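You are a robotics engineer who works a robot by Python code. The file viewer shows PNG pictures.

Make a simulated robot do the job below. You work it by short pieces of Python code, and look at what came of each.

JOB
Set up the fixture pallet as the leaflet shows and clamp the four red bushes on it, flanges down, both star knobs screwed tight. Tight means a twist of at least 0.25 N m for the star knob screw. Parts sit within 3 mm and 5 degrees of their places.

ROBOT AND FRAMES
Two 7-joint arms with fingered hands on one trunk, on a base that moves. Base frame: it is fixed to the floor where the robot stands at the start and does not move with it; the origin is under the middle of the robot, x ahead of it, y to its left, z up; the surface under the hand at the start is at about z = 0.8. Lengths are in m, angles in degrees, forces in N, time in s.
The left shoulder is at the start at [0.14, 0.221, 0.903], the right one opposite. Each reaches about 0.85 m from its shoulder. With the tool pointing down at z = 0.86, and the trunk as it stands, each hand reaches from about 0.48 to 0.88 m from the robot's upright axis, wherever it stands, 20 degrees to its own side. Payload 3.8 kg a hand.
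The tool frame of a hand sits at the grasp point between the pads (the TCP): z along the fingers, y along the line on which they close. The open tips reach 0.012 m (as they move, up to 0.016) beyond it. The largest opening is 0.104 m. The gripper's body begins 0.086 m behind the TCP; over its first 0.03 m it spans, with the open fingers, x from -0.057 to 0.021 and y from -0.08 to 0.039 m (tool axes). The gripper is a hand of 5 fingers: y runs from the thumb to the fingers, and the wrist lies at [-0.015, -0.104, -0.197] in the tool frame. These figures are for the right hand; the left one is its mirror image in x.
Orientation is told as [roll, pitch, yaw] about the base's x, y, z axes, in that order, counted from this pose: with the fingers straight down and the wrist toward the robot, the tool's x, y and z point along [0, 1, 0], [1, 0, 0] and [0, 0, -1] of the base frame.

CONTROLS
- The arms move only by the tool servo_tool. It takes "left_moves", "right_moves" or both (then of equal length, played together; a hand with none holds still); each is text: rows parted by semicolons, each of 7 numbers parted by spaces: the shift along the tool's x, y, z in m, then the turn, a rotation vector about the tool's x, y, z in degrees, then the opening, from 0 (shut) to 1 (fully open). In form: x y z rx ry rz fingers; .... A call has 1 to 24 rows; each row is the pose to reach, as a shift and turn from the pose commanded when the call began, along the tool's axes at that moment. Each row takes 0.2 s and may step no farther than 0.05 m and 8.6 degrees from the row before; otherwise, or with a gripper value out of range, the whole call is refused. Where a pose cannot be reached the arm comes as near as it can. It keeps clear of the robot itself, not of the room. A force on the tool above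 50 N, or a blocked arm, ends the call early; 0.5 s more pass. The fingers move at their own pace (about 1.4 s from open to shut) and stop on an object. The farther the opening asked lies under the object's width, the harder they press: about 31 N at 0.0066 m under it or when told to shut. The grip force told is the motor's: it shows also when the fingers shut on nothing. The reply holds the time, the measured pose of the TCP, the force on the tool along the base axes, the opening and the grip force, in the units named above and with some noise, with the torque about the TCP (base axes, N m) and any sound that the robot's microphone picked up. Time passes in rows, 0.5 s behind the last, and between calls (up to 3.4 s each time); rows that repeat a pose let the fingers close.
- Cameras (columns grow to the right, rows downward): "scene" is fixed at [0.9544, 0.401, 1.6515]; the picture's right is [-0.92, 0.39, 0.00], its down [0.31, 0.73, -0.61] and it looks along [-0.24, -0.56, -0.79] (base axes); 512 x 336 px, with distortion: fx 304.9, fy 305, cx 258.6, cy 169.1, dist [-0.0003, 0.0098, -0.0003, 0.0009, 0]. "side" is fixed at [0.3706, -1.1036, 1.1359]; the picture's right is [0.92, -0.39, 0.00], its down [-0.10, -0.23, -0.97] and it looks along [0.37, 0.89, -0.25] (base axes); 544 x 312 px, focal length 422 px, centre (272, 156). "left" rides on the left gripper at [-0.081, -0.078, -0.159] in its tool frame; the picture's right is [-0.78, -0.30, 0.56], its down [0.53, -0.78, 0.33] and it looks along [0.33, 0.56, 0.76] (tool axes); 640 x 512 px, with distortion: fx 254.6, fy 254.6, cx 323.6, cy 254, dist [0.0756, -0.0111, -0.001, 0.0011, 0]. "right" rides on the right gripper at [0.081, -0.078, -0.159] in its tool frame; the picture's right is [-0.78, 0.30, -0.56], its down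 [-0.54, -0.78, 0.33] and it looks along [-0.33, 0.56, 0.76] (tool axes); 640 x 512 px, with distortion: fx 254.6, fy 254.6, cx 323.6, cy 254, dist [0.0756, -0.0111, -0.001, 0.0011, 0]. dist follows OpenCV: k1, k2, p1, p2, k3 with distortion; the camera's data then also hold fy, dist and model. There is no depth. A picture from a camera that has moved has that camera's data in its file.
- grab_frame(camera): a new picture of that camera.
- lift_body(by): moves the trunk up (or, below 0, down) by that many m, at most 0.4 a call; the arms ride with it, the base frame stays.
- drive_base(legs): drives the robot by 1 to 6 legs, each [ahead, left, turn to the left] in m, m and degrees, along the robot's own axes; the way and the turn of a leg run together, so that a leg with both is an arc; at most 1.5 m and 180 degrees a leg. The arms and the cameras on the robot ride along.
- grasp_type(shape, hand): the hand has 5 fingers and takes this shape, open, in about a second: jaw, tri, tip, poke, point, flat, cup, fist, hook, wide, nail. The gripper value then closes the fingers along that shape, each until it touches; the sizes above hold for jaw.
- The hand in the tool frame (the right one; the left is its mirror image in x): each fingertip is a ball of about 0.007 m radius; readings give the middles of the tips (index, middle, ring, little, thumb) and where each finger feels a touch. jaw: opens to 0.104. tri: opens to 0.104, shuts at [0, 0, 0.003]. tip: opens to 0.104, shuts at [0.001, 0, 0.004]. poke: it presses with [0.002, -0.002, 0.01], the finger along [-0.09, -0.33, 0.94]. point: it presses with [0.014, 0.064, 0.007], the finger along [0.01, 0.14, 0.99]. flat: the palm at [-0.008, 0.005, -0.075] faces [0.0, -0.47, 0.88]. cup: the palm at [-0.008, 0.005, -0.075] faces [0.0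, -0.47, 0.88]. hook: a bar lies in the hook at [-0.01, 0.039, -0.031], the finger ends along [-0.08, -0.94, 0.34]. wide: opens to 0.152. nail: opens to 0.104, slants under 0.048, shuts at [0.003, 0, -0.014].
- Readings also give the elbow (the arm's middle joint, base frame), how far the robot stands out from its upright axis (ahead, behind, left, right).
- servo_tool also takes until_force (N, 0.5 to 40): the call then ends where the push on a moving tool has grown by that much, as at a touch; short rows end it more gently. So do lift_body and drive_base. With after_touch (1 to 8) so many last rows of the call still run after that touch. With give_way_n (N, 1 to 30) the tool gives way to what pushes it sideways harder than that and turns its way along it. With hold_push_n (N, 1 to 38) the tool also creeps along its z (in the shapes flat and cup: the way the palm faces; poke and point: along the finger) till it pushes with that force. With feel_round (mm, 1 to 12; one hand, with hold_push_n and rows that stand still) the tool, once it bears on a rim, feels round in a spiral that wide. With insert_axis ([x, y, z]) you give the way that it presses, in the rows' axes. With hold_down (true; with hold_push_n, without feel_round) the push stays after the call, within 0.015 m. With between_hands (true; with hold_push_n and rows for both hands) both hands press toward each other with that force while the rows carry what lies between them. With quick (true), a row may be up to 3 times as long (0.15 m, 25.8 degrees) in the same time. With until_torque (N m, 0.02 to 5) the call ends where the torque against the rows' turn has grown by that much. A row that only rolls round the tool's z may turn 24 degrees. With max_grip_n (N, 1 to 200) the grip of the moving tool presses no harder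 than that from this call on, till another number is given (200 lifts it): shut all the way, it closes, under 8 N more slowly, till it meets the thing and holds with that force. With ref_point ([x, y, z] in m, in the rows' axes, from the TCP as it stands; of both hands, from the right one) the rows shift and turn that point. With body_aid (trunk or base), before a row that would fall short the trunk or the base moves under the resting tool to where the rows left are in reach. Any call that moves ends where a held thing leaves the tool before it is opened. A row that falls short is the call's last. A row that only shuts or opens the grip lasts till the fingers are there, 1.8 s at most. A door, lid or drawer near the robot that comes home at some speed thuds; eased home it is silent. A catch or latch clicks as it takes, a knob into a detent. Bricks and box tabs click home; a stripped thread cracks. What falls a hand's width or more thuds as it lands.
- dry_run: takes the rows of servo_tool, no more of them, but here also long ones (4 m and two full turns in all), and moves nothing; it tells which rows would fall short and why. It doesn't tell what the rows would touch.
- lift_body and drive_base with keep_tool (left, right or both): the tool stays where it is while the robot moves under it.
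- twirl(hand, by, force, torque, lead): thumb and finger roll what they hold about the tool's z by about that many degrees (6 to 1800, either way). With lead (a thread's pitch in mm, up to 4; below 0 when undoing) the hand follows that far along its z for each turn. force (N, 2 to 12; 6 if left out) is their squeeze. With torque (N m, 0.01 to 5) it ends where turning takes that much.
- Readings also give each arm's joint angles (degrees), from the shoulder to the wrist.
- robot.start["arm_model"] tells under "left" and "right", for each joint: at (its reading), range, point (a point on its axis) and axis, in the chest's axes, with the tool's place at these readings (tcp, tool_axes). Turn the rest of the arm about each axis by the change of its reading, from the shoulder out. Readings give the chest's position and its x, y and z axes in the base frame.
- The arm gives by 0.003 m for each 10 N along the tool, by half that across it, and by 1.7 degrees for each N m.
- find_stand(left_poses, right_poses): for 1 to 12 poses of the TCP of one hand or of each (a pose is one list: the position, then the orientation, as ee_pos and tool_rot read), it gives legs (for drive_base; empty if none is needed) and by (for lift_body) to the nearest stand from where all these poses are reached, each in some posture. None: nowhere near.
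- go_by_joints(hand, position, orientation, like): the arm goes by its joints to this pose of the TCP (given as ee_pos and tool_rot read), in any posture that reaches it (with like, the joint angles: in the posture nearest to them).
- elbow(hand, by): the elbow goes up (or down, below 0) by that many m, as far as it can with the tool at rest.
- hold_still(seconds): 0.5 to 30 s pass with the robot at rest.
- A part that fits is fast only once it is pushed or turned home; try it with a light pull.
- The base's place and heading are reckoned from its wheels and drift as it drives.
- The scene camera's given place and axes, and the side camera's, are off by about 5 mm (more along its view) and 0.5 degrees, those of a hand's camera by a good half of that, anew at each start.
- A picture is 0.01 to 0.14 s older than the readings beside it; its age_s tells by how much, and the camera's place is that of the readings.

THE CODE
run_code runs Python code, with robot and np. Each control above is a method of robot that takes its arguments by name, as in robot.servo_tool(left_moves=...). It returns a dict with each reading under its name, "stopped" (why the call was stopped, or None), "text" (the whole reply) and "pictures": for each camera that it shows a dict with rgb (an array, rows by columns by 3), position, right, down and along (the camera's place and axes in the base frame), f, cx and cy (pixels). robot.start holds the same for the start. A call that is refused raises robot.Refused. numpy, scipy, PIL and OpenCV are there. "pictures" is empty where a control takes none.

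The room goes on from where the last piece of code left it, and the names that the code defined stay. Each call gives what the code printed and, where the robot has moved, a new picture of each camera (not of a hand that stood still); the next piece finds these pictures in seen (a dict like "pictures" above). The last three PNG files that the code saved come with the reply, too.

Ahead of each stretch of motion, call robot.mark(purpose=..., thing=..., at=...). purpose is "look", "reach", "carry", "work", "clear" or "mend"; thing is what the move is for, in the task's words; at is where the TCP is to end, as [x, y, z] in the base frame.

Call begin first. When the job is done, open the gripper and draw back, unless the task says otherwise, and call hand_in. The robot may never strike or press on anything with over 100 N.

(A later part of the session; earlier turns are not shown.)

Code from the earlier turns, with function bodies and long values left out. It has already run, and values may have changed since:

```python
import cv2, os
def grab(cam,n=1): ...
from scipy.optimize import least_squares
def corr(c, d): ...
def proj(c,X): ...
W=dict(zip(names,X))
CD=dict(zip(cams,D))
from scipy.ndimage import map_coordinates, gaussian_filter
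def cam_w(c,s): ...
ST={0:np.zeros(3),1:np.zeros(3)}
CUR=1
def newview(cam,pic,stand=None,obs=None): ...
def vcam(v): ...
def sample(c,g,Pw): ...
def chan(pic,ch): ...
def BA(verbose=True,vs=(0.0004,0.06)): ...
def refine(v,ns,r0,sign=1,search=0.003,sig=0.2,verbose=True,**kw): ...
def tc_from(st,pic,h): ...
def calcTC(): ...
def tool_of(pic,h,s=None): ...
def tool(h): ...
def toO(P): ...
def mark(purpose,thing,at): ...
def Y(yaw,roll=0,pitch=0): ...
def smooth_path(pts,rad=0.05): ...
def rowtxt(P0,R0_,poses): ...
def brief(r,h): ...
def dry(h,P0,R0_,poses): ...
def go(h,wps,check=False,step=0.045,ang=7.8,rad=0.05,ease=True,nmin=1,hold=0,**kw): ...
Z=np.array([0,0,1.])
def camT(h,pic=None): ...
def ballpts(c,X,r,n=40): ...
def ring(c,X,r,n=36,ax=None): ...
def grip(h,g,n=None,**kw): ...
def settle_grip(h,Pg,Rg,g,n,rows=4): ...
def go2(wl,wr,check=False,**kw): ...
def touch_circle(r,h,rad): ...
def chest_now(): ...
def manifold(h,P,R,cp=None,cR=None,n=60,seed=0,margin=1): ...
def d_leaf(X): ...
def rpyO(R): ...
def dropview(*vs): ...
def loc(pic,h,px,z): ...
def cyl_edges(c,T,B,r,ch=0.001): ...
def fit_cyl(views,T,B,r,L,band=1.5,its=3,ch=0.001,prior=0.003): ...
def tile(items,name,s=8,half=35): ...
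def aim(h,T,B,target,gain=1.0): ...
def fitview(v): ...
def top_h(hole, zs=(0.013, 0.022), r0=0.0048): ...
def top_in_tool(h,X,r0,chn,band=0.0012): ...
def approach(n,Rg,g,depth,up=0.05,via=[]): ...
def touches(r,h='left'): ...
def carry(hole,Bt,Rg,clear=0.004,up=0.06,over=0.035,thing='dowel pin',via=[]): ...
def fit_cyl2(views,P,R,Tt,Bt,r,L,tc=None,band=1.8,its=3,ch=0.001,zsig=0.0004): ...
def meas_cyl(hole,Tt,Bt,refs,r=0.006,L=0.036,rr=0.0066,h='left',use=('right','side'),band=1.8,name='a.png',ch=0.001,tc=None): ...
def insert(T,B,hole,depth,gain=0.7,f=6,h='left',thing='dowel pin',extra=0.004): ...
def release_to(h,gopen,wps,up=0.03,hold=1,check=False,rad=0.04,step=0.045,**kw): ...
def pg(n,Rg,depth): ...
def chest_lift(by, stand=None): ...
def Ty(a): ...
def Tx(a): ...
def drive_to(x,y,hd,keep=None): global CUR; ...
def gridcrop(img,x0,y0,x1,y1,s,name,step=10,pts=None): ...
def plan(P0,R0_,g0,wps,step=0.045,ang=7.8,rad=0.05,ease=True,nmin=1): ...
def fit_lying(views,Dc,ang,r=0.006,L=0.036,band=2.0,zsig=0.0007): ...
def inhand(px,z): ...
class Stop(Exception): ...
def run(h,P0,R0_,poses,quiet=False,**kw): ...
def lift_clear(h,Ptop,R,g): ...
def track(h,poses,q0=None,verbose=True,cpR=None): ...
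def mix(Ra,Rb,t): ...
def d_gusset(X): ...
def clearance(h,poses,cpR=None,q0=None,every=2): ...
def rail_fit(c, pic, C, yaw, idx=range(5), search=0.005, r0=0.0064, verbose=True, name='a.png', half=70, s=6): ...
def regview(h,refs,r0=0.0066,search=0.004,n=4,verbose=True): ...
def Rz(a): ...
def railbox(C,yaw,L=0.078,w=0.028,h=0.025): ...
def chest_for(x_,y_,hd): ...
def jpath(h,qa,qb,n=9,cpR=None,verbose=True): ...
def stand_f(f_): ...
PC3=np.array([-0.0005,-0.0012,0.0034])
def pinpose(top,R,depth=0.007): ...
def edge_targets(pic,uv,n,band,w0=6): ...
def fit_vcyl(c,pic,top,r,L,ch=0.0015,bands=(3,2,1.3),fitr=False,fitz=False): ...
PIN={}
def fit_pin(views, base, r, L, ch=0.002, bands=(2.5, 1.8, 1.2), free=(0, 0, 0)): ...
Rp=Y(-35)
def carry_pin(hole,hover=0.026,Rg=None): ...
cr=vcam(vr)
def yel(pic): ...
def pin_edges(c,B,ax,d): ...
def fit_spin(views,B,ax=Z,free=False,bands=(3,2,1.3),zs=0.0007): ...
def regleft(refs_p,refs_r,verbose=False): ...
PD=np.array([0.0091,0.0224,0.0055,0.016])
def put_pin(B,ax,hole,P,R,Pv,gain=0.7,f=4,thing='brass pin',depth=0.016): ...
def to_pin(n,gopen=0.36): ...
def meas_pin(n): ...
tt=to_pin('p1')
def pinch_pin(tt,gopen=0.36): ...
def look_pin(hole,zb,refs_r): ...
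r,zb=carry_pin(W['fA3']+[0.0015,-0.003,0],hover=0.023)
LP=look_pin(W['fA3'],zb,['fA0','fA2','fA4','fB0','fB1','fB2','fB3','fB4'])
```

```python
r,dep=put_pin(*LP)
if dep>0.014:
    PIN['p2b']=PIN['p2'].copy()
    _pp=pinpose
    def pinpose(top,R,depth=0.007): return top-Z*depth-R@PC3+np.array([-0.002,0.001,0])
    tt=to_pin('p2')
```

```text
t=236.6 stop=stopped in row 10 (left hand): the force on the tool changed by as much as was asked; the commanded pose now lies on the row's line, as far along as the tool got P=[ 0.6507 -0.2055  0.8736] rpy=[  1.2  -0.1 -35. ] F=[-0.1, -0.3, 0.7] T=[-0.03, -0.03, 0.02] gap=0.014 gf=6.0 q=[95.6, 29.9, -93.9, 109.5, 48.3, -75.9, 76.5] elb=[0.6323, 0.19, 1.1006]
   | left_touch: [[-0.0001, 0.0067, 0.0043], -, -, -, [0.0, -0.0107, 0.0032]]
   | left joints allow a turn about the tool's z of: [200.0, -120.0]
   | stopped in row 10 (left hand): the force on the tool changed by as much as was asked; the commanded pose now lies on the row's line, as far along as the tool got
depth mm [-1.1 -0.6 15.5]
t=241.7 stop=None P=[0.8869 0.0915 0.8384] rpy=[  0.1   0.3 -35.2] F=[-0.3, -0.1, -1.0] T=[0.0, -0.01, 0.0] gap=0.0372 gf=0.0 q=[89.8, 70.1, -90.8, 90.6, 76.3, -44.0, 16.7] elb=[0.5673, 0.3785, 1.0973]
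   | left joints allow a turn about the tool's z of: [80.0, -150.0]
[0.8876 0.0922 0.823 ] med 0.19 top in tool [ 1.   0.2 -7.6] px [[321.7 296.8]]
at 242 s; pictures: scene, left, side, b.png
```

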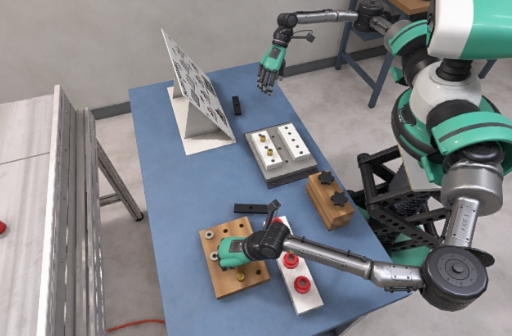

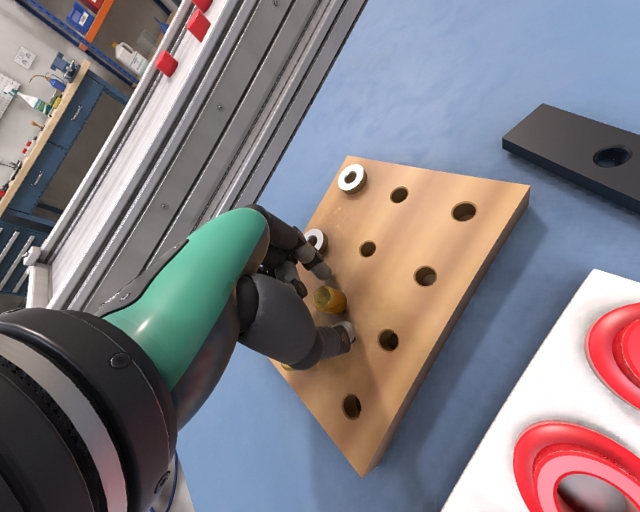

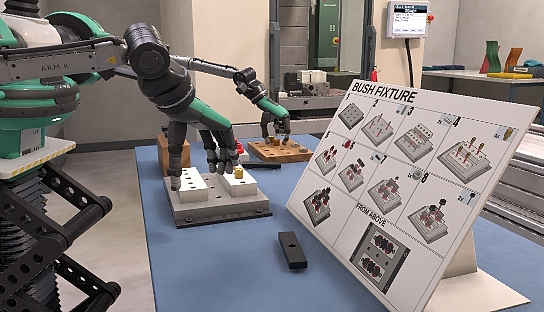

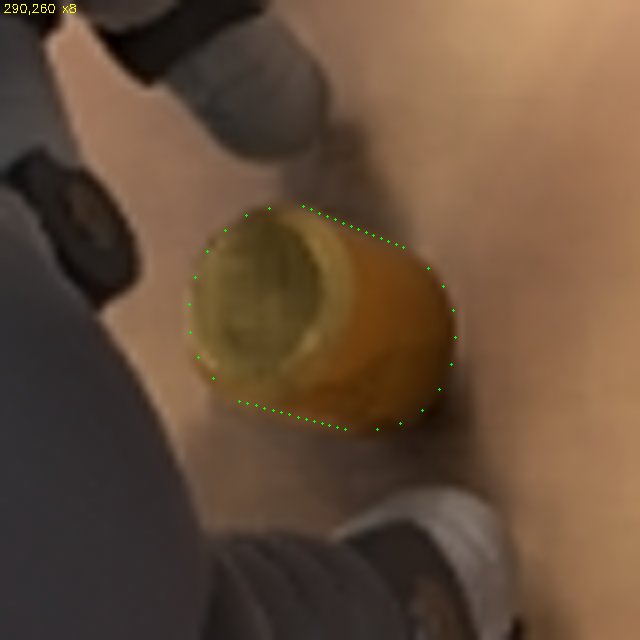

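```python
def pinch_pin(tt,gopen=0.36):
    P,R=tool('left'); d=np.array([tt[0]+0.0003,tt[1]+0.0008,0.5*(tt[2]+0.0055)]); Pg=P+R@d
    r=run('left',P,R,[(Pg,Rp,gopen-0.04),(Pg,Rp,0.0)]+[(Pg,Rp,0.0)]*4,max_grip_n=6)
    print(np.round((tool('left')[0]-Pg)*1000,1),r['left_fingertips'][0],r['left_fingertips'][4])
    return r
def held_ok(r,gmin=0.009,gmax=0.02):
    t=r.get('left_touch'); return r['left_gripper_force']>4.5 and gmin<r['left_finger_gap']<gmax
r=pinch_pin(tt); print(r.get('left_touch'))
if held_ok(r):
    r,zb=carry_pin(W['fB1']+[0.0015,-0.0015,0],hover=0.023)
    LP=look_pin(W['fB1'],zb,['fA0','fA2','fA4','fB0','fB2','fB3','fB4'])
```

```text
t=244.1 stop=None P=[0.8878 0.0919 0.8396] rpy=[ -0.5   0.1 -34.5] F=[-1.0, -0.4, -0.1] T=[0.02, 0.03, -0.01] gap=0.0154 gf=6.3 q=[89.8, 70.3, -90.5, 90.3, 76.9, -44.0, 16.6] elb=[0.5672, 0.3841, 1.0978]
   | left_mean force: [0.02, 0.04, 0.15]
   | left_touch: [[0.0007, 0.0106, 0.0042], -, -, -, [-0.0004, -0.0088, 0.0025]]
   | right_mean force: [0.09, 0.01, 0.04]
   | left joints allow a turn about the tool's z of: [80.0, -150.0]
[-0.6 -0.   0.1] [0.0006, 0.0152, 0.0041] [-0.0003, -0.0143, 0.004]
[[0.0007, 0.0106, 0.0042], None, None, None, [-0.0004, -0.0088, 0.0025]]
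t=248.6 stop=None P=[ 0.5397 -0.2652  0.8891] rpy=[  0.4  -0.3 -35.5] F=[0.1, 0.2, -1.2] T=[-0.01, 0.02, 0.0] gap=0.0154 gf=5.8 q=[96.4, 12.4, -92.6, 109.2, 48.4, -87.1, 89.0] elb=[0.6149, 0.1006, 1.1029]
   | left_touch: [[0.0001, 0.0112, 0.0033], -, -, -, [-0.0001, -0.008, 0.0023]]
   | left joints allow a turn about the tool's z of: [210.0, -110.0]
obs ['h12', 'fB0', 'fB3', 'fB4'] max res px 0.35 dP [ 1.4 -0.   1.1] dR [ 0.05 -0.05 -0.12]
off [ 0.84 -0.74  2.66] tilt [0.4 0.2] med 0.09 tool [-0.5  0.6 33.1]
at 249 s; pictures: scene, left, side, a.png
```

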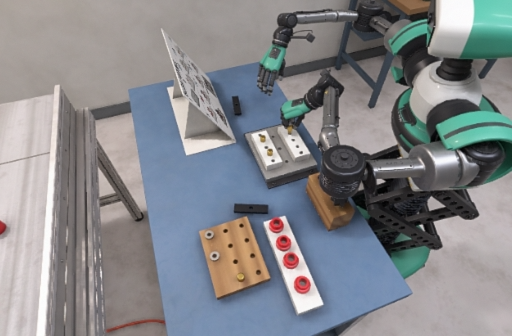

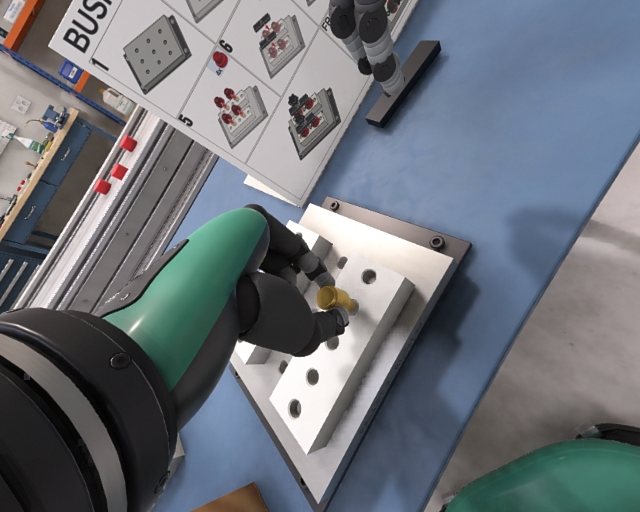

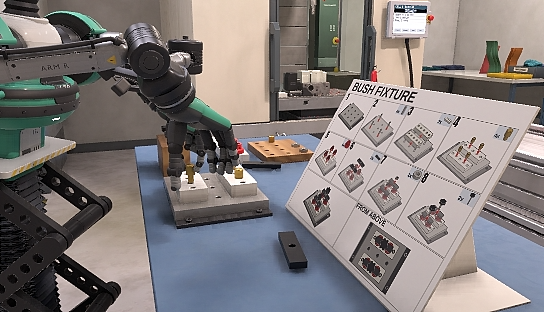

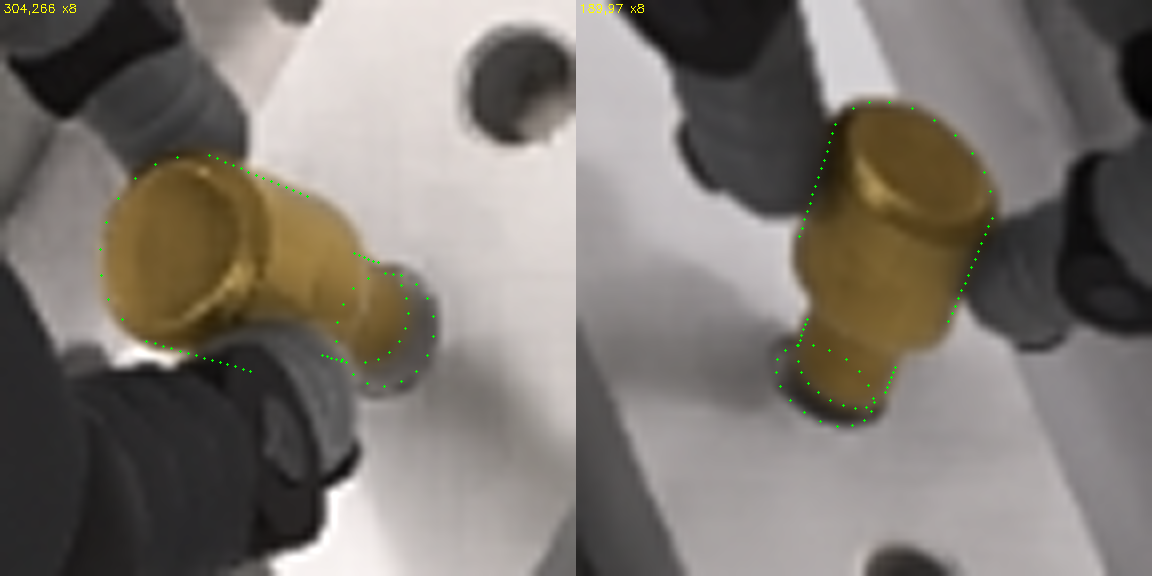

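```python
r,dep=put_pin(*LP)
if dep>0.014:
    def pinpose(top,R,depth=0.007): return top-Z*depth-R@PC3+np.array([-0.001,0.0012,0.001])
    tt=to_pin('p3')
```

```text
t=251.0 stop=None P=[ 0.5395 -0.2647  0.8717] rpy=[  0.2  -0.4 -35.5] F=[1.0, 1.1, 0.8] T=[-0.01, 0.02, -0.01] gap=0.0152 gf=6.0 q=[95.3, 12.2, -94.9, 108.7, 46.5, -85.4, 90.4] elb=[0.6151, 0.1005, 1.0968]
   | left_touch: [[0.0002, 0.0116, 0.0035], -, -, -, [-0.0001, -0.0079, 0.0037]]
   | left joints allow a turn about the tool's z of: [210.0, -110.0]
depth mm [-0.9  0.1 14.8]
t=256.6 stop=None P=[0.8912 0.14   0.8417] rpy=[  0.4   0.2 -34.6] F=[-0.4, -0.5, -0.3] T=[-0.02, 0.0, -0.01] gap=0.0364 gf=0.0 q=[92.7, 75.6, -94.6, 90.2, 82.1, -42.1, 9.3] elb=[0.5497, 0.4035, 1.1054]
   | left joints allow a turn about the tool's z of: [80.0, -160.0]
[0.8915 0.1409 0.823 ] med 0.17 top in tool [ 1.  -0.3 -4.3] px [[324.3 298.2]]
at 257 s; pictures: scene, left, side, b.png
```

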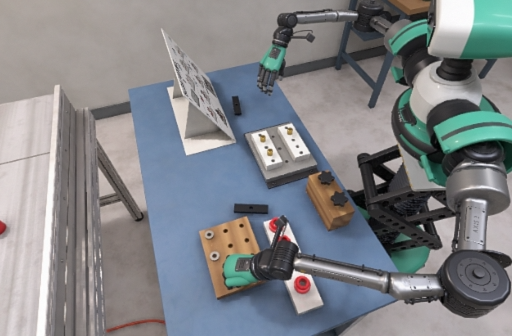

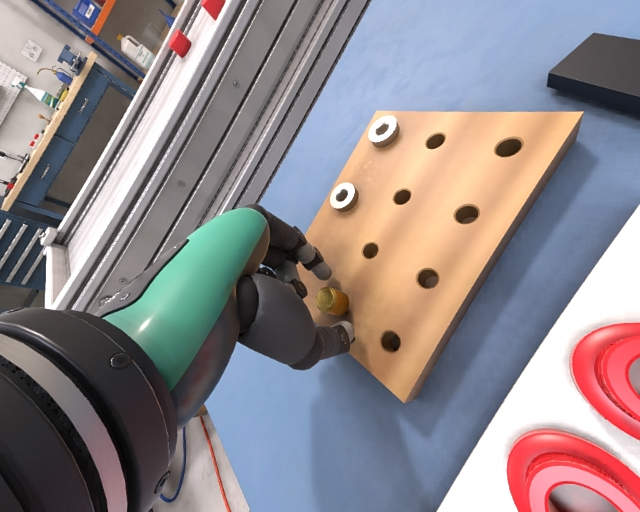

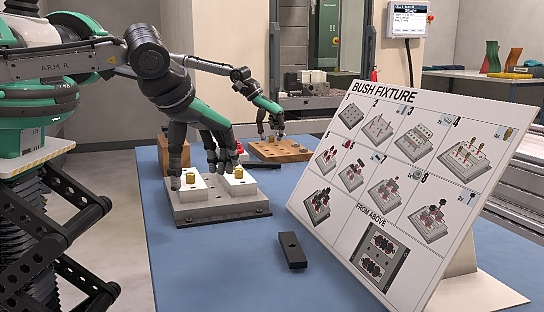

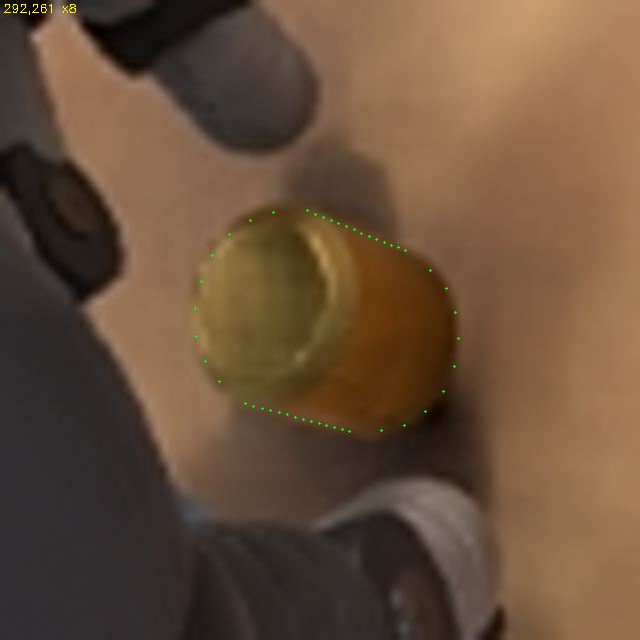

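```python
plw=grab('left',6); clw=cam_w(corr(plw,CD['left']),ST[CUR])
tile([(plw,np.vstack([ring(clw,W[n],0.0115)[::3]])) for n in ['w0','w1']],'w.png',s=10,half=28)
r=pinch_pin(tt); print(r.get('left_touch'))
if held_ok(r):
    r,zb=carry_pin(W['fB3']+[0.001,-0.0015,0],hover=0.0245)
    LP=look_pin(W['fB3'],zb,['fA0','fA2','fA4','fB0','fB2','fB4'])
```

```text
t=259.2 stop=None P=[0.8925 0.1427 0.8404] rpy=[ -0.1   0.2 -35. ] F=[0.0, 0.9, -0.4] T=[-0.02, 0.0, 0.0] gap=0.0168 gf=6.2 q=[92.4, 75.5, -94.4, 89.2, 83.9, -41.6, 7.3] elb=[0.5509, 0.4011, 1.1057]
   | left_mean force: [0.07, 0.0, -0.12]
   | left_touch: [[-0.0003, 0.0088, 0.0032], -, -, -, [-0.0008, -0.0104, 0.0036]]
   | right_mean force: [0.0, 0.14, -0.18]
   | left joints allow a turn about the tool's z of: [80.0, -160.0]
[ 0.1  2.  -0.7] [-0.001, 0.014, 0.0037] [-0.0002, -0.0165, 0.0027]
[[-0.0003, 0.0088, 0.0032], None, None, None, [-0.0008, -0.0104, 0.0036]]
t=263.6 stop=None P=[ 0.5447 -0.1967  0.8966] rpy=[  0.3  -0.4 -35. ] F=[-0.4, 0.2, 0.3] T=[0.0, 0.01, 0.0] gap=0.0168 gf=6.1 q=[97.5, 24.8, -93.3, 123.8, 48.6, -88.3, 91.5] elb=[0.629, 0.1624, 1.106]
   | left_touch: [[-0.0007, 0.0086, 0.0042], -, -, -, [-0.0011, -0.0097, 0.0034]]
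   | left joints allow a turn about the tool's z of: [240.0, -90.0]
obs ['fA0', 'fB0', 'fB2'] max res px 0.2 dP [-0.3 -1.4  0.3] dR [-0.1   0.   -0.12]
off [-1.96 -1.55 10.69] tilt [-0.3  0.9] med 0.14 tool [-1.5 -0.9 31.7]
at 264 s; pictures: scene, left, side, w.png, a.png
```

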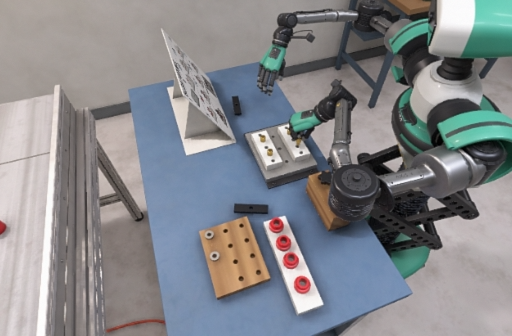

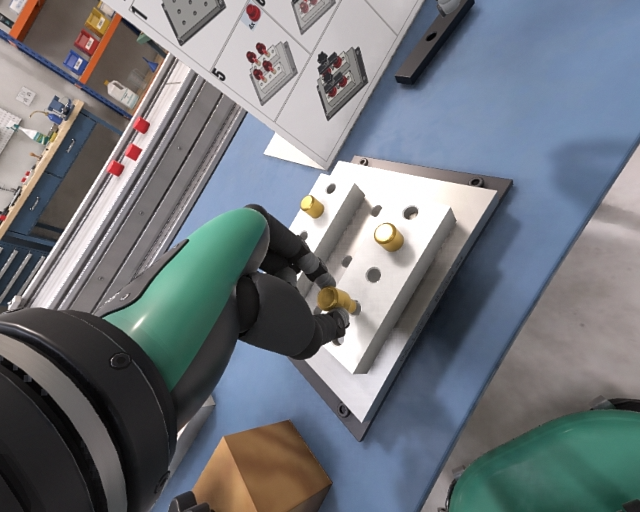

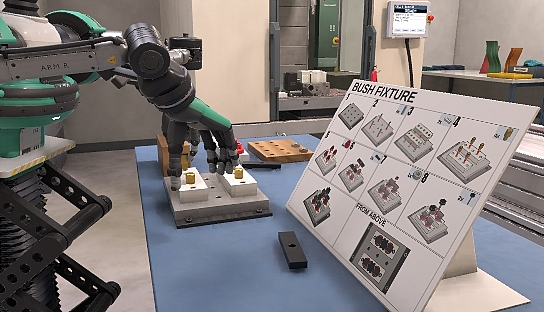

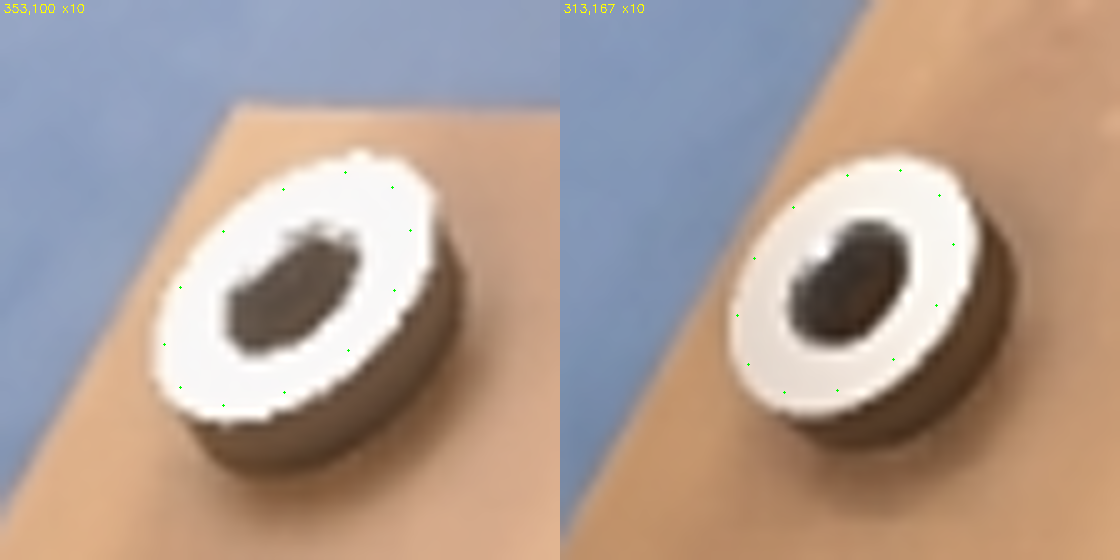

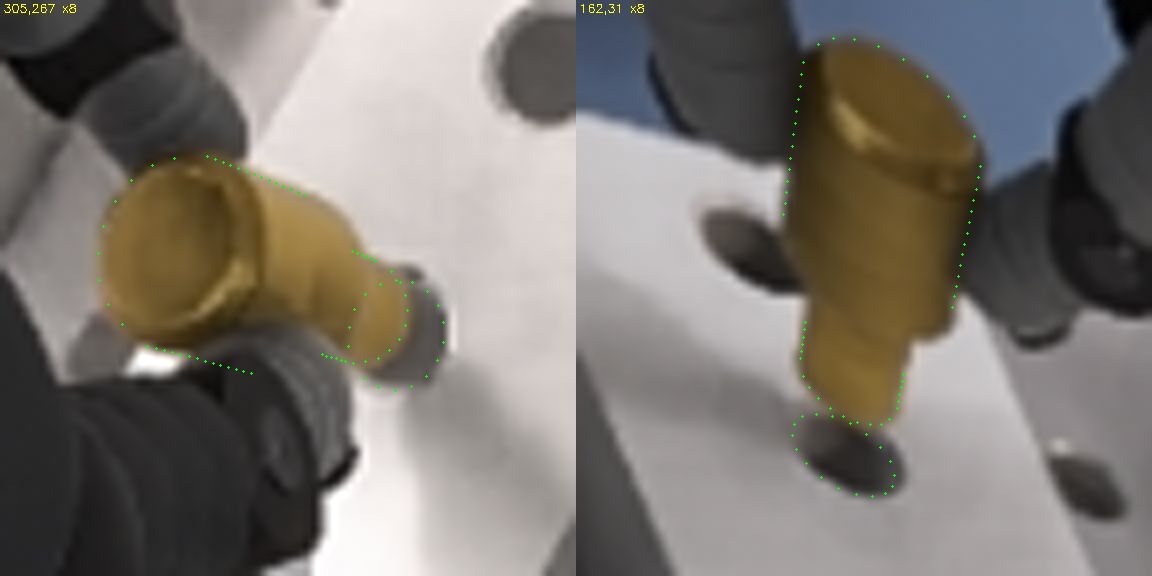

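```python
r,dep=put_pin(*LP)
pr=grab('right',4)
tile([(pr,pin_edges(cr,W[n]-Z*0.016,Z,PD)[0][:37]) for n in ['fA1','fA3','fB1','fB3']],'a.png',s=7,half=22)
```

```text
t=266.4 stop=stopped in row 10 (left hand): the force on the tool changed by as much as was asked; the commanded pose now lies on the row's line, as far along as the tool got P=[ 0.5468 -0.1973  0.8695] rpy=[  0.5   0.3 -35.2] F=[-0.5, -0.6, -0.1] T=[0.0, 0.02, 0.02] gap=0.0164 gf=5.7 q=[96.2, 24.7, -96.3, 122.8, 46.1, -86.2, 92.2] elb=[0.6294, 0.1632, 1.0984]
   | left_touch: [[-0.0009, 0.0094, 0.0027], -, -, -, [-0.0009, -0.0104, 0.0018]]
   | left joints allow a turn about the tool's z of: [240.0, -90.0]
   | stopped in row 10 (left hand): the force on the tool changed by as much as was asked; the commanded pose now lies on the row's line, as far along as the tool got
depth mm [-0.   1.8 16.4]
at 266 s; pictures: scene, left, side, a.png
```

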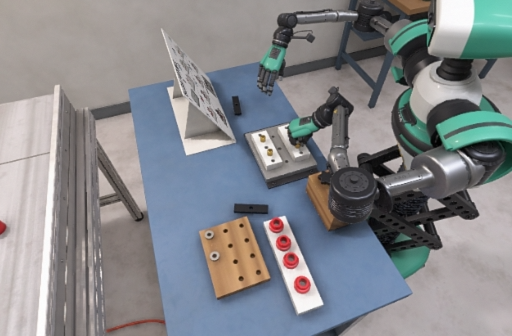

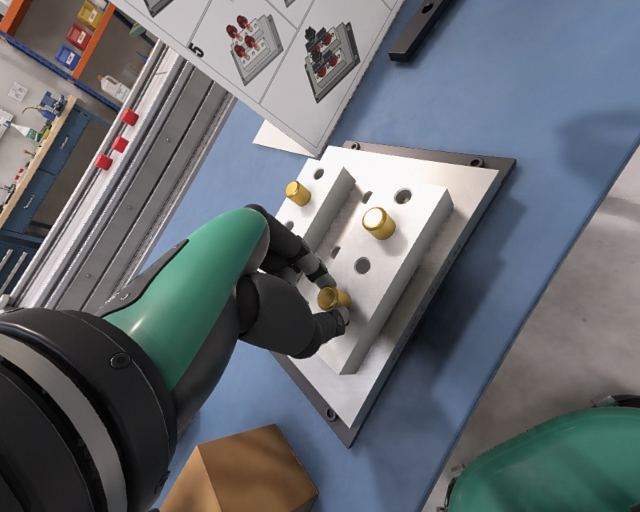

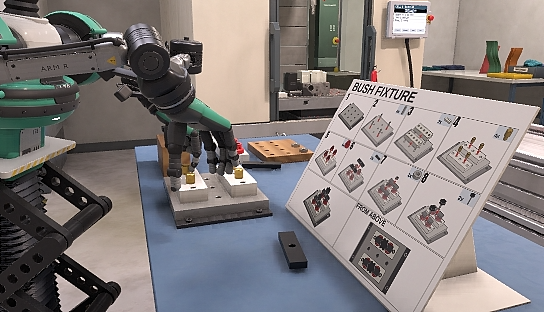

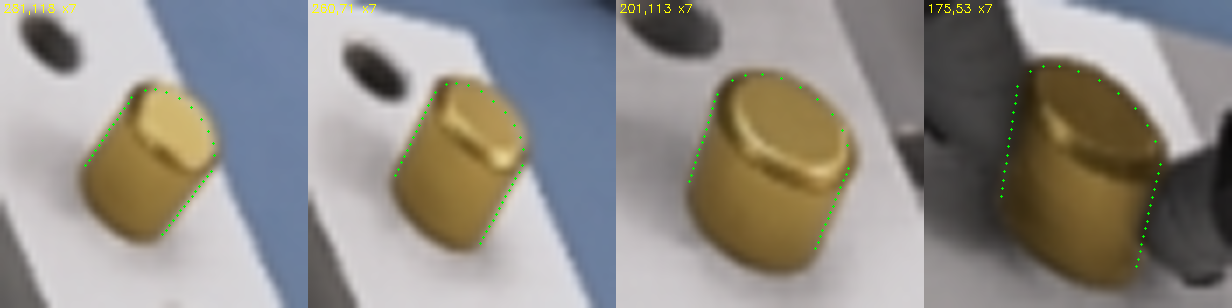

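```python
BU={n:W[n]+[-0.0022,-0.0002,0] for n in ['b0','b1','b2','b3']}; print(BU)
def to_part(top,depth,gopen,thing,prev,grel,Rg=None,zt=0.912,bias=(-0.001,0.0005,0.0005),**kw):
    Rg=Rp if Rg is None else Rg
    Pg=top-Z*depth-Rg@PC3+np.array(bias); P,R=tool('left'); zt=max(P[2]+0.032,zt)
    mark('clear',prev,np.r_[P[:2],zt])
    poses=[(P,R,grel),(P+Z*0.002,R,grel+0.03)]+plan(P+Z*0.002,R,grel+0.03,[(np.r_[P[:2],zt],R,grel+0.05),(np.r_[Pg[:2],max(Pg[2]+0.05,zt-0.01)],Rg,gopen),(Pg+Z*0.012,Rg,gopen)],rad=0.03)+[(Pg+Z*0.005,Rg,gopen),(Pg+Z*0.001,Rg,gopen),(Pg,Rg,gopen)]
    mark('reach',thing,Pg)
    return run('left',P,R,poses,**kw)
r=to_part(BU['b0'],0.008,0.58,'red bush','brass pin',0.3,max_grip_n=6)
P,R=tool('left'); pl=grab('left',5); cl=cam_w(corr(pl,CD['left']),ST[CUR])
tile([(pl,np.vstack([ring(cl,BU['b0'],0.016),ring(cl,BU['b0'],0.0105)[::2],ring(cl,BU['b0']-Z*0.028,0.023)]))],'b.png',s=8,half=55)
```

```text
{'b0': array([0.7383, 0.0414, 0.8547]), 'b1': array([0.7437, 0.0999, 0.8546]), 'b2': array([0.7479, 0.1533, 0.8547]), 'b3': array([0.7505, 0.2222, 0.8547])}
t=270.7 stop=None P=[0.7386 0.0408 0.8493] rpy=[ -0.1   0.1 -34.9] F=[-0.7, 0.7, 0.2] T=[0.0, -0.01, -0.02] gap=0.0594 gf=0.0 q=[91.0, 79.3, -94.5, 124.9, 53.9, -52.7, 48.9] elb=[0.5357, 0.417, 1.1072]
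   | left joints allow a turn about the tool's z of: [200.0, -130.0]
at 271 s; pictures: scene, left, side, b.png
```

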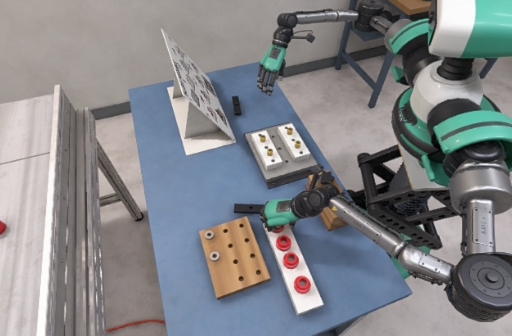

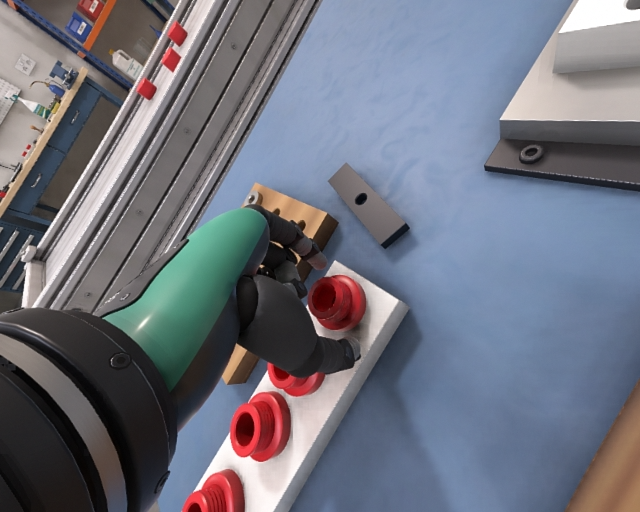

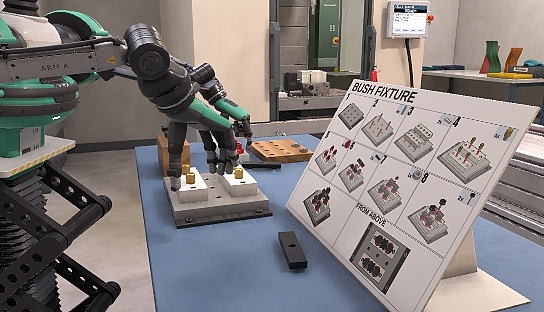

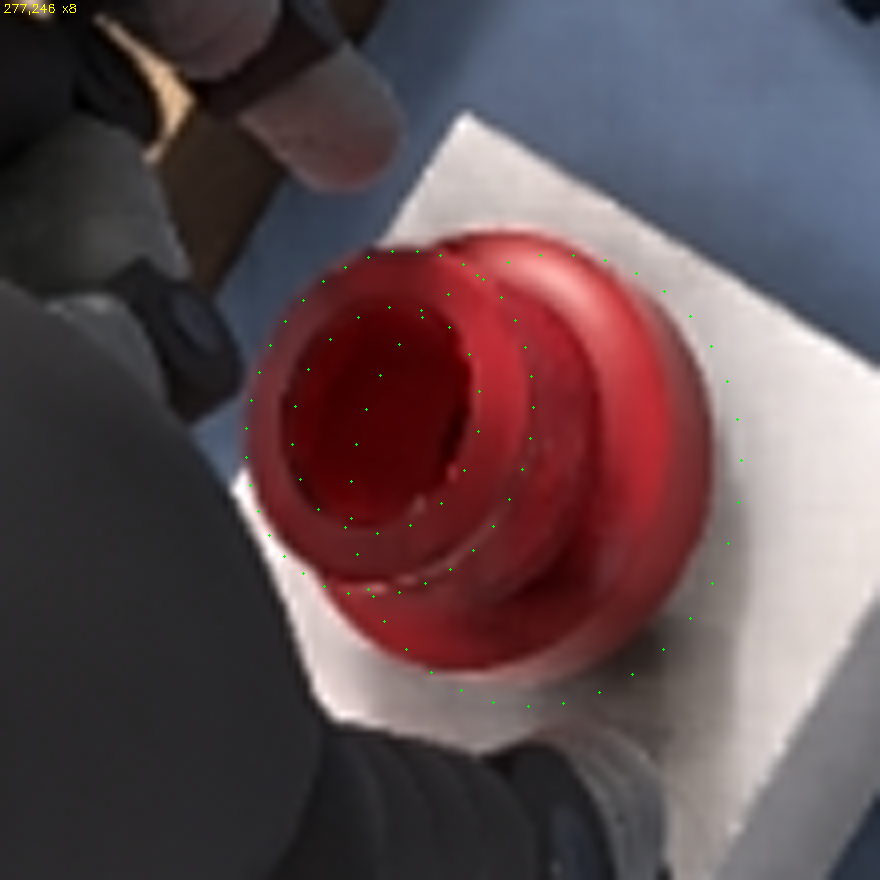

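```python
def redness(pic):
    if 'red' not in pic:
        a=pic['rgb'].astype(float); pic['red']=gaussian_filter(255*(a[...,0]-(a[...,1]+a[...,2])/2)/(a.sum(2)/3+60),0.5)
    return pic['red']
TH=np.linspace(0,2*np.pi,48,endpoint=False)
def basis(ax):
    e1=np.cross([0,1,0],ax); e1/=np.linalg.norm(e1); return e1,np.cross(ax,e1)
def bush_rings(c,B,ax,d):
    H,r1,r2,r3,tf=d; e1,e2=basis(ax); U=np.outer(np.cos(TH),e1)+np.outer(np.sin(TH),e2); uv=[];nn=[]
    for z,r_,in [(H-0.0006,r1),(tf-0.001,r3),(0.001,r3),(H-0.0003,r2),(tf,r1)]:
        X=B+ax*z+U*r_; a=proj(c,X); t=np.roll(a,-1,0)-np.roll(a,1,0); n=np.c_[t[:,1],-t[:,0]]; n/=np.linalg.norm(n,axis=1,keepdims=True)
        n*=np.sign((n*(a-a.mean(0))).sum(1))[:,None]; uv.append(a); nn.append(n)
    return np.array(uv),np.array(nn)
def bush_mask(uv):
    hb=cv2.convexHull(np.vstack([uv[0],uv[4]]).astype(np.float32)); hf=cv2.convexHull(np.vstack([uv[1],uv[2]]).astype(np.float32))
    dep=lambda h,p:cv2.pointPolygonTest(h,(float(p[0]),float(p[1])),True)
    m=np.zeros(uv.shape[:2],bool)
    for k in range(3):
        m[k]=[(dep(hb,p)<0.15 if k==0 else dep(hb,p)<-1) and (dep(hf,p)<-1 if k==0 else dep(hf,p)<0.15) for p in uv[k]]
    m[3]=True; return m
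BD=np.array([0.027,0.016,0.0103,0.022,0.008])
def fit_bush(views,B,ax=Z,free=False,tilt=1e-4,zs=1e-5,bands=(3.5,2,1.3),bore=0.6):
    x=np.r_[B,ax[:2]/ax[2],BD]; x0=x.copy()
    def mk(y): a=np.r_[y[3:5],1]; return y[:3],a/np.linalg.norm(a),y[5:]
    for band in bands:
        tg=[]
        for c,pic in views:
            uv,n=bush_rings(c,*mk(x)); m=bush_mask(uv); o=np.arange(-band,band+.01,0.1); Q=uv[:,:,None]+n[:,:,None]*o[None,None,:,None]
            I=-map_coordinates(redness(pic),[Q[...,1],Q[...,0]],order=3,mode='nearest')
            I[3]=3*map_coordinates(pic['f32'][...,0],[Q[3,...,1],Q[3,...,0]],order=3,prefilter=False,mode='nearest')
            g=np.gradient(I,axis=2)*10; k=g.argmax(2); w=g.max(2); ok=(k>0)&(k<len(o)-1)&(w>15)&m; w=np.clip(w/50,0,1)*ok; w[3]*=bore
            tg.append((uv+n*o[k][...,None],n,w))
        def f_(y): return np.concatenate([(w*((bush_rings(c,*mk(y))[0]-q)*n).sum(2))[w>0] for (c,_),(q,n,w) in zip(views,tg)]+[(y-x0)/np.r_[0.005,0.005,zs,tilt,tilt,[0.002 if free else 1e-5]*5]*0.4])
        s=least_squares(f_,x,loss='soft_l1',f_scale=0.25,x_scale=[1e-3]*3+[0.05]*2+[1e-3]*5); x=s.x
    return mk(x)+(np.median(abs(s.fun[:-10])),)
def bush_pts(c,B,ax,d):
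    uv,n=bush_rings(c,B,ax,d); return uv[bush_mask(uv)]
tl=[]
for n in ['b0','b2']:
    B,ax,d,med=fit_bush([(cl,pl)],np.r_[BU[n][:2]+[0.001,0.001],0.827],free=True); print(n,np.round(B,4),np.round(d*1000,1),med,'top in tool',np.round(R.T@(B+Z*d[0]-P)*1000,1)); tl.append((pl,bush_pts(cl,B,ax,d)))
tile(tl,'b.png',s=7,half=42)
```

```text
b0 [0.7397 0.041  0.827 ] [28.2 15.1 10.8 21.8 11.1] 0.09654108290924363 top in tool [ 0.8  0.8 -5.9]
b2 [0.7493 0.153  0.827 ] [27.1 15.9  9.8 21.7 11.6] 0.07113500166382189 top in tool [ 98.1 -55.4  -4.9]
at 271 s; pictures: b.png
```

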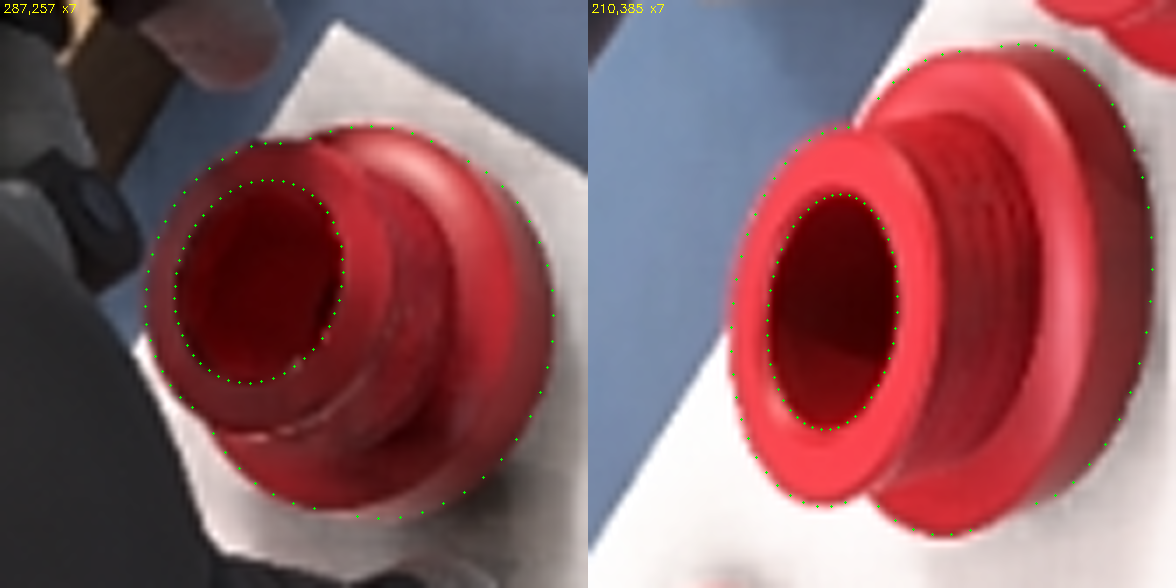

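```python
BD=np.array([0.0275,0.0157,0.0102,0.0217,0.0115])
def meas_bush(n):
    P,R=tool('left'); pl=grab('left',5); cl=cam_w(corr(pl,CD['left']),ST[CUR])
    B,ax,d,med=fit_bush([(cl,pl)],np.r_[BU[n][:2]+[0.001,0],0.827],bands=(4,2.5,1.5)); tt=R.T@(B+Z*d[0]-P)
    print(n,np.round(B,4),'med %.2f'%med,'top in tool',np.round(tt*1000,1)); tile([(pl,bush_pts(cl,B,ax,d))],'b.png',s=7,half=45); return tt
def pinch(tt,gopen,zwant=-0.0036,gz=0.8,n=4,Rg=None,f=6):
    Rg=Rp if Rg is None else Rg
    P,R=tool('left'); d=np.array([tt[0]+0.0003,tt[1]+0.0008,gz*(tt[2]-zwant)]); Pg=P+R@d
    r=run('left',P,R,[(Pg,Rg,gopen-0.04),(Pg,Rg,0.0)]+[(Pg,Rg,0.0)]*n,max_grip_n=f)
    print(np.round((tool('left')[0]-Pg)*1000,1),r['left_fingertips'][0],r['left_fingertips'][4]); return r
ZRT=0.855; ZPT=ZRT+0.0235
def carry_part(target,zb,thing,top,Rg=None,off=(-0.0003,-0.0006),f=6,via=None):
    Rg=Rp if Rg is None else Rg
    P,R=tool('left'); Ph=target+Z*zb-(Rg@np.array([off[0],off[1],0])); mark('carry',thing,Ph)
    poses=[(P+Z*z,R,0) for z in (0.002,0.007,0.016)]+plan(P+Z*0.016,R,0,[(np.r_[P[:2],top-0.005],R,0)]+(via or [])+[(np.r_[Ph[:2]+(P-Ph)[:2]*0.06,top],Rg,0),(Ph,Rg,0)],rad=0.03,step=0.04)
    return run('left',P,R,poses,max_grip_n=f)
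def look_bush(hole,zb,refs_r):
    cl,pl,P,R,Pv,Rv=regleft(['h10','h11','h12'],refs_r); pr=grab('right',5)
    B0=Pv+Rv@np.array([-0.0005,-0.0008,zb])
    B,ax,d,med=fit_bush([(cl,pl),(cr,pr)],B0,tilt=0.08,zs=0.001,bands=(4,2.5,1.5)); print('off',np.round((B-np.r_[hole[:2],ZPT])*1000,2),'tilt',np.round(np.degrees(ax[:2]),1),'med %.2f'%med,'tool',np.round(Rv.T@(B-Pv)*1000,1))
    tile([(p,np.vstack([bush_pts(c,B,ax,d),pin_edges(c,hole-Z*0.015,Z,PD)[0][:28:2]])) for c,p in [(cl,pl),(cr,pr)]],'a.png',s=7,half=45)
    return B,ax,np.r_[hole[:2],ZPT],P,R,Pv
tt=meas_bush('b0')
r=pinch(tt,0.58); print(r.get('left_touch'))
if held_ok(r,0.022,0.034):
    zb=tool('left')[0][2]-0.827
    r=carry_part(np.r_[W['fA1'][:2]+[0.001,-0.002],ZPT+0.007],zb,'red bush',0.925)
    LB=look_bush(W['fA1'],zb,['fA4','fB0','fB2','fB4'])
```

```text
b0 [0.7396 0.041  0.827 ] med 0.19 top in tool [ 0.7  0.7 -5.2]
t=273.8 stop=None P=[0.7407 0.0411 0.8514] rpy=[ -0.1   0.  -34.9] F=[-0.2, 0.6, 0.5] T=[-0.02, -0.04, 0.01] gap=0.0271 gf=6.4 q=[91.2, 79.1, -94.3, 124.6, 54.3, -52.8, 48.6] elb=[0.5358, 0.4134, 1.1069]
   | left_mean force: [-0.04, 0.07, 0.14]
   | left_touch: [[0.0004, 0.0135, 0.0048], -, -, -, [-0.0007, -0.0175, 0.0023]]
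   | right_mean force: [0.08, 0.35, -0.1]
   | left joints allow a turn about the tool's z of: [200.0, -130.0]
[0.2 0.3 0.8] [0.0003, 0.0183, 0.0038] [-0.0001, -0.0224, 0.0026]
[[0.0004, 0.0135, 0.0048], None, None, None, [-0.0007, -0.0175, 0.0023]]
t=277.4 stop=None P=[ 0.644  -0.2725  0.91  ] rpy=[  0.1  -0.2 -35.1] F=[-1.0, -0.3, 0.0] T=[0.0, 0.01, -0.03] gap=0.0271 gf=6.0 q=[99.5, 17.9, -91.8, 97.4, 53.6, -76.9, 75.3] elb=[0.6221, 0.1263, 1.1169]
   | left_touch: [[-0.0006, 0.0145, 0.0046], -, -, -, [0.0, -0.0168, 0.003]]
   | left joints allow a turn about the tool's z of: [130.0, -100.0]
obs ['h10', 'h11', 'h12', 'fA4', 'fB0', 'fB2'] max res px 0.44 dP [-0.4  0.7 -0.1] dR [0.03 0.02 0.01]
off [-3.72  1.62  9.17] tilt [3.2 0.4] med 0.38 tool [-0.2 -3.5 22.2]
at 277 s; pictures: scene, left, side, b.png, a.png
```

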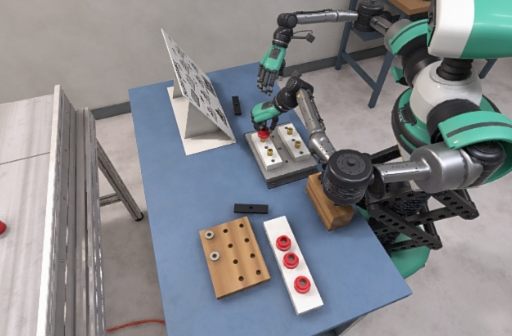

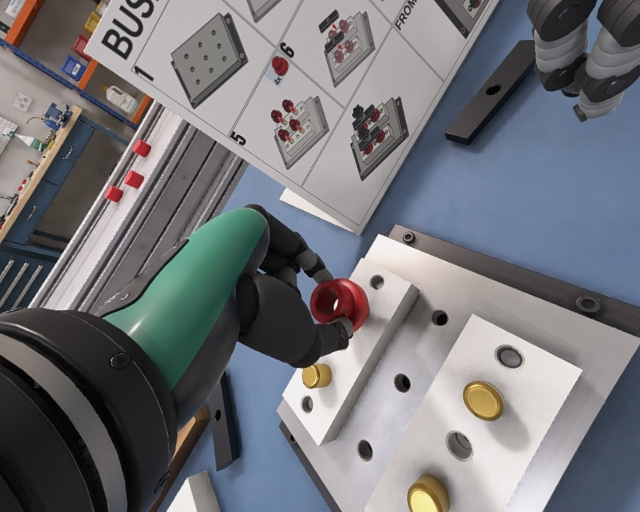

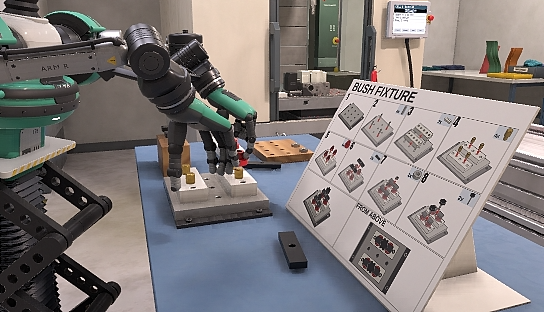

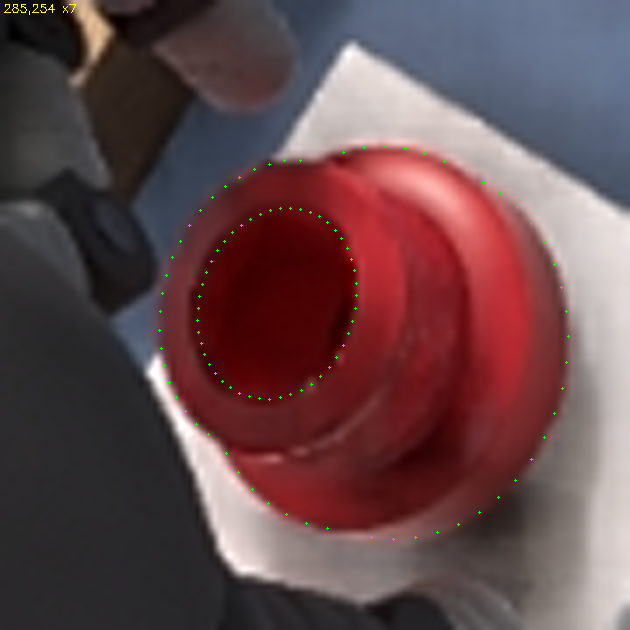

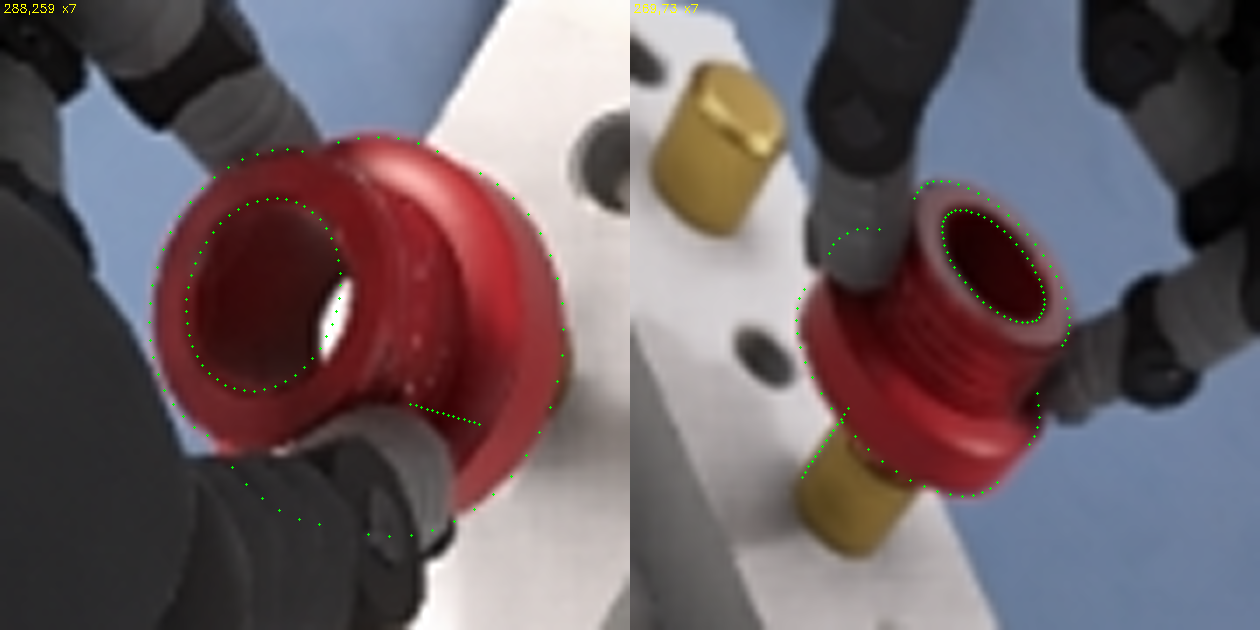

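```python
def regright(refs_p=('h10','h11','h12'),refs_r=('fA0','fA2','fA4','fB0','fB2','fB4'),verbose=False):
    p=grab('right',5); v=newview('right',p); refine(v,list(refs_p),0.0064,search=0.003,verbose=verbose); refine(v,list(refs_r),0.0061,search=0.003,verbose=verbose); fitview(v); c=vcam(v)
    print('right obs',list(v['obs']),'max res',np.round(max([0]+[np.abs(proj(c,W[k])[0]-v['obs'][k]).max() for k in v['obs']]),2),'px shift vs first',np.round(proj(c,W['h11'])-proj(cr,W['h11']),2))
    dropview(v); return c,p
def look_bush(hole,zb,refs_r):
    cl,pl,P,R,Pv,Rv=regleft(['h10','h11','h12'],refs_r); c2,pr=regright()
    B0=Pv+Rv@np.array([-0.0005,-0.0018,zb-0.001])
    B,ax,d,med=fit_bush([(cl,pl),(c2,pr)],B0,tilt=0.08,zs=0.002,bands=(4,2.5,2,1.5)); print('off',np.round((B-np.r_[hole[:2],ZPT])*1000,2),'tilt',np.round(np.degrees(ax[:2]),1),'med %.2f'%med,'tool',np.round(Rv.T@(B-Pv)*1000,1))
    tile([(p,np.vstack([bush_pts(c,B,ax,d),pin_edges(c,hole-Z*0.015,Z,PD)[0][:28]])) for c,p in [(cl,pl),(c2,pr)]],'a.png',s=7,half=45)
    globals()['DBG']=(cl,pl,c2,pr,B0)
    return B,ax,np.r_[hole[:2],ZPT],P,R,Pv
LB=look_bush(W['fA1'],zb,['fA4','fB0','fB2','fB4'])
cl,pl,c2,pr,B0=DBG
for vs in ([(cl,pl)],[(c2,pr)]):
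    B,ax,d,med=fit_bush(vs,LB[0],LB[1],tilt=0.08,zs=0.0002); print(np.round((B-LB[2])*1000,2),np.round(np.degrees(ax[:2]),1),med)
B,ax,d,med=fit_bush([(cl,pl),(c2,pr)],LB[0],LB[1],tilt=0.08,zs=0.003,free=True); print(np.round((B-LB[2])*1000,2),np.round(np.degrees(ax[:2]),1),med,np.round(d*1000,1))
```

```text
obs ['h10', 'h11', 'h12', 'fA4', 'fB0', 'fB2'] max res px 0.45 dP [-0.4  0.7 -0.1] dR [0.03 0.02 0.01]
right obs ['h12', 'fA0', 'fA2', 'fB0', 'fB4'] max res 0.29 px shift vs first [[ 0.24 -0.7 ]]
off [-2.84  1.82  7.96] tilt [ 2.2 -0.1] med 0.27 tool [ 0.4 -2.9 23.4]
[-2.79  1.47  7.33] [3.4 0.9] 0.31993045098697637
[-2.04  2.48  7.87] [ 1.  -1.2] 0.15321610723539253
[-3.25  1.24  7.89] [2.8 1.1] 0.14884114808340143 [27.7 15.5 10.7 21.1 12.3]
at 277 s; pictures: a.png
```

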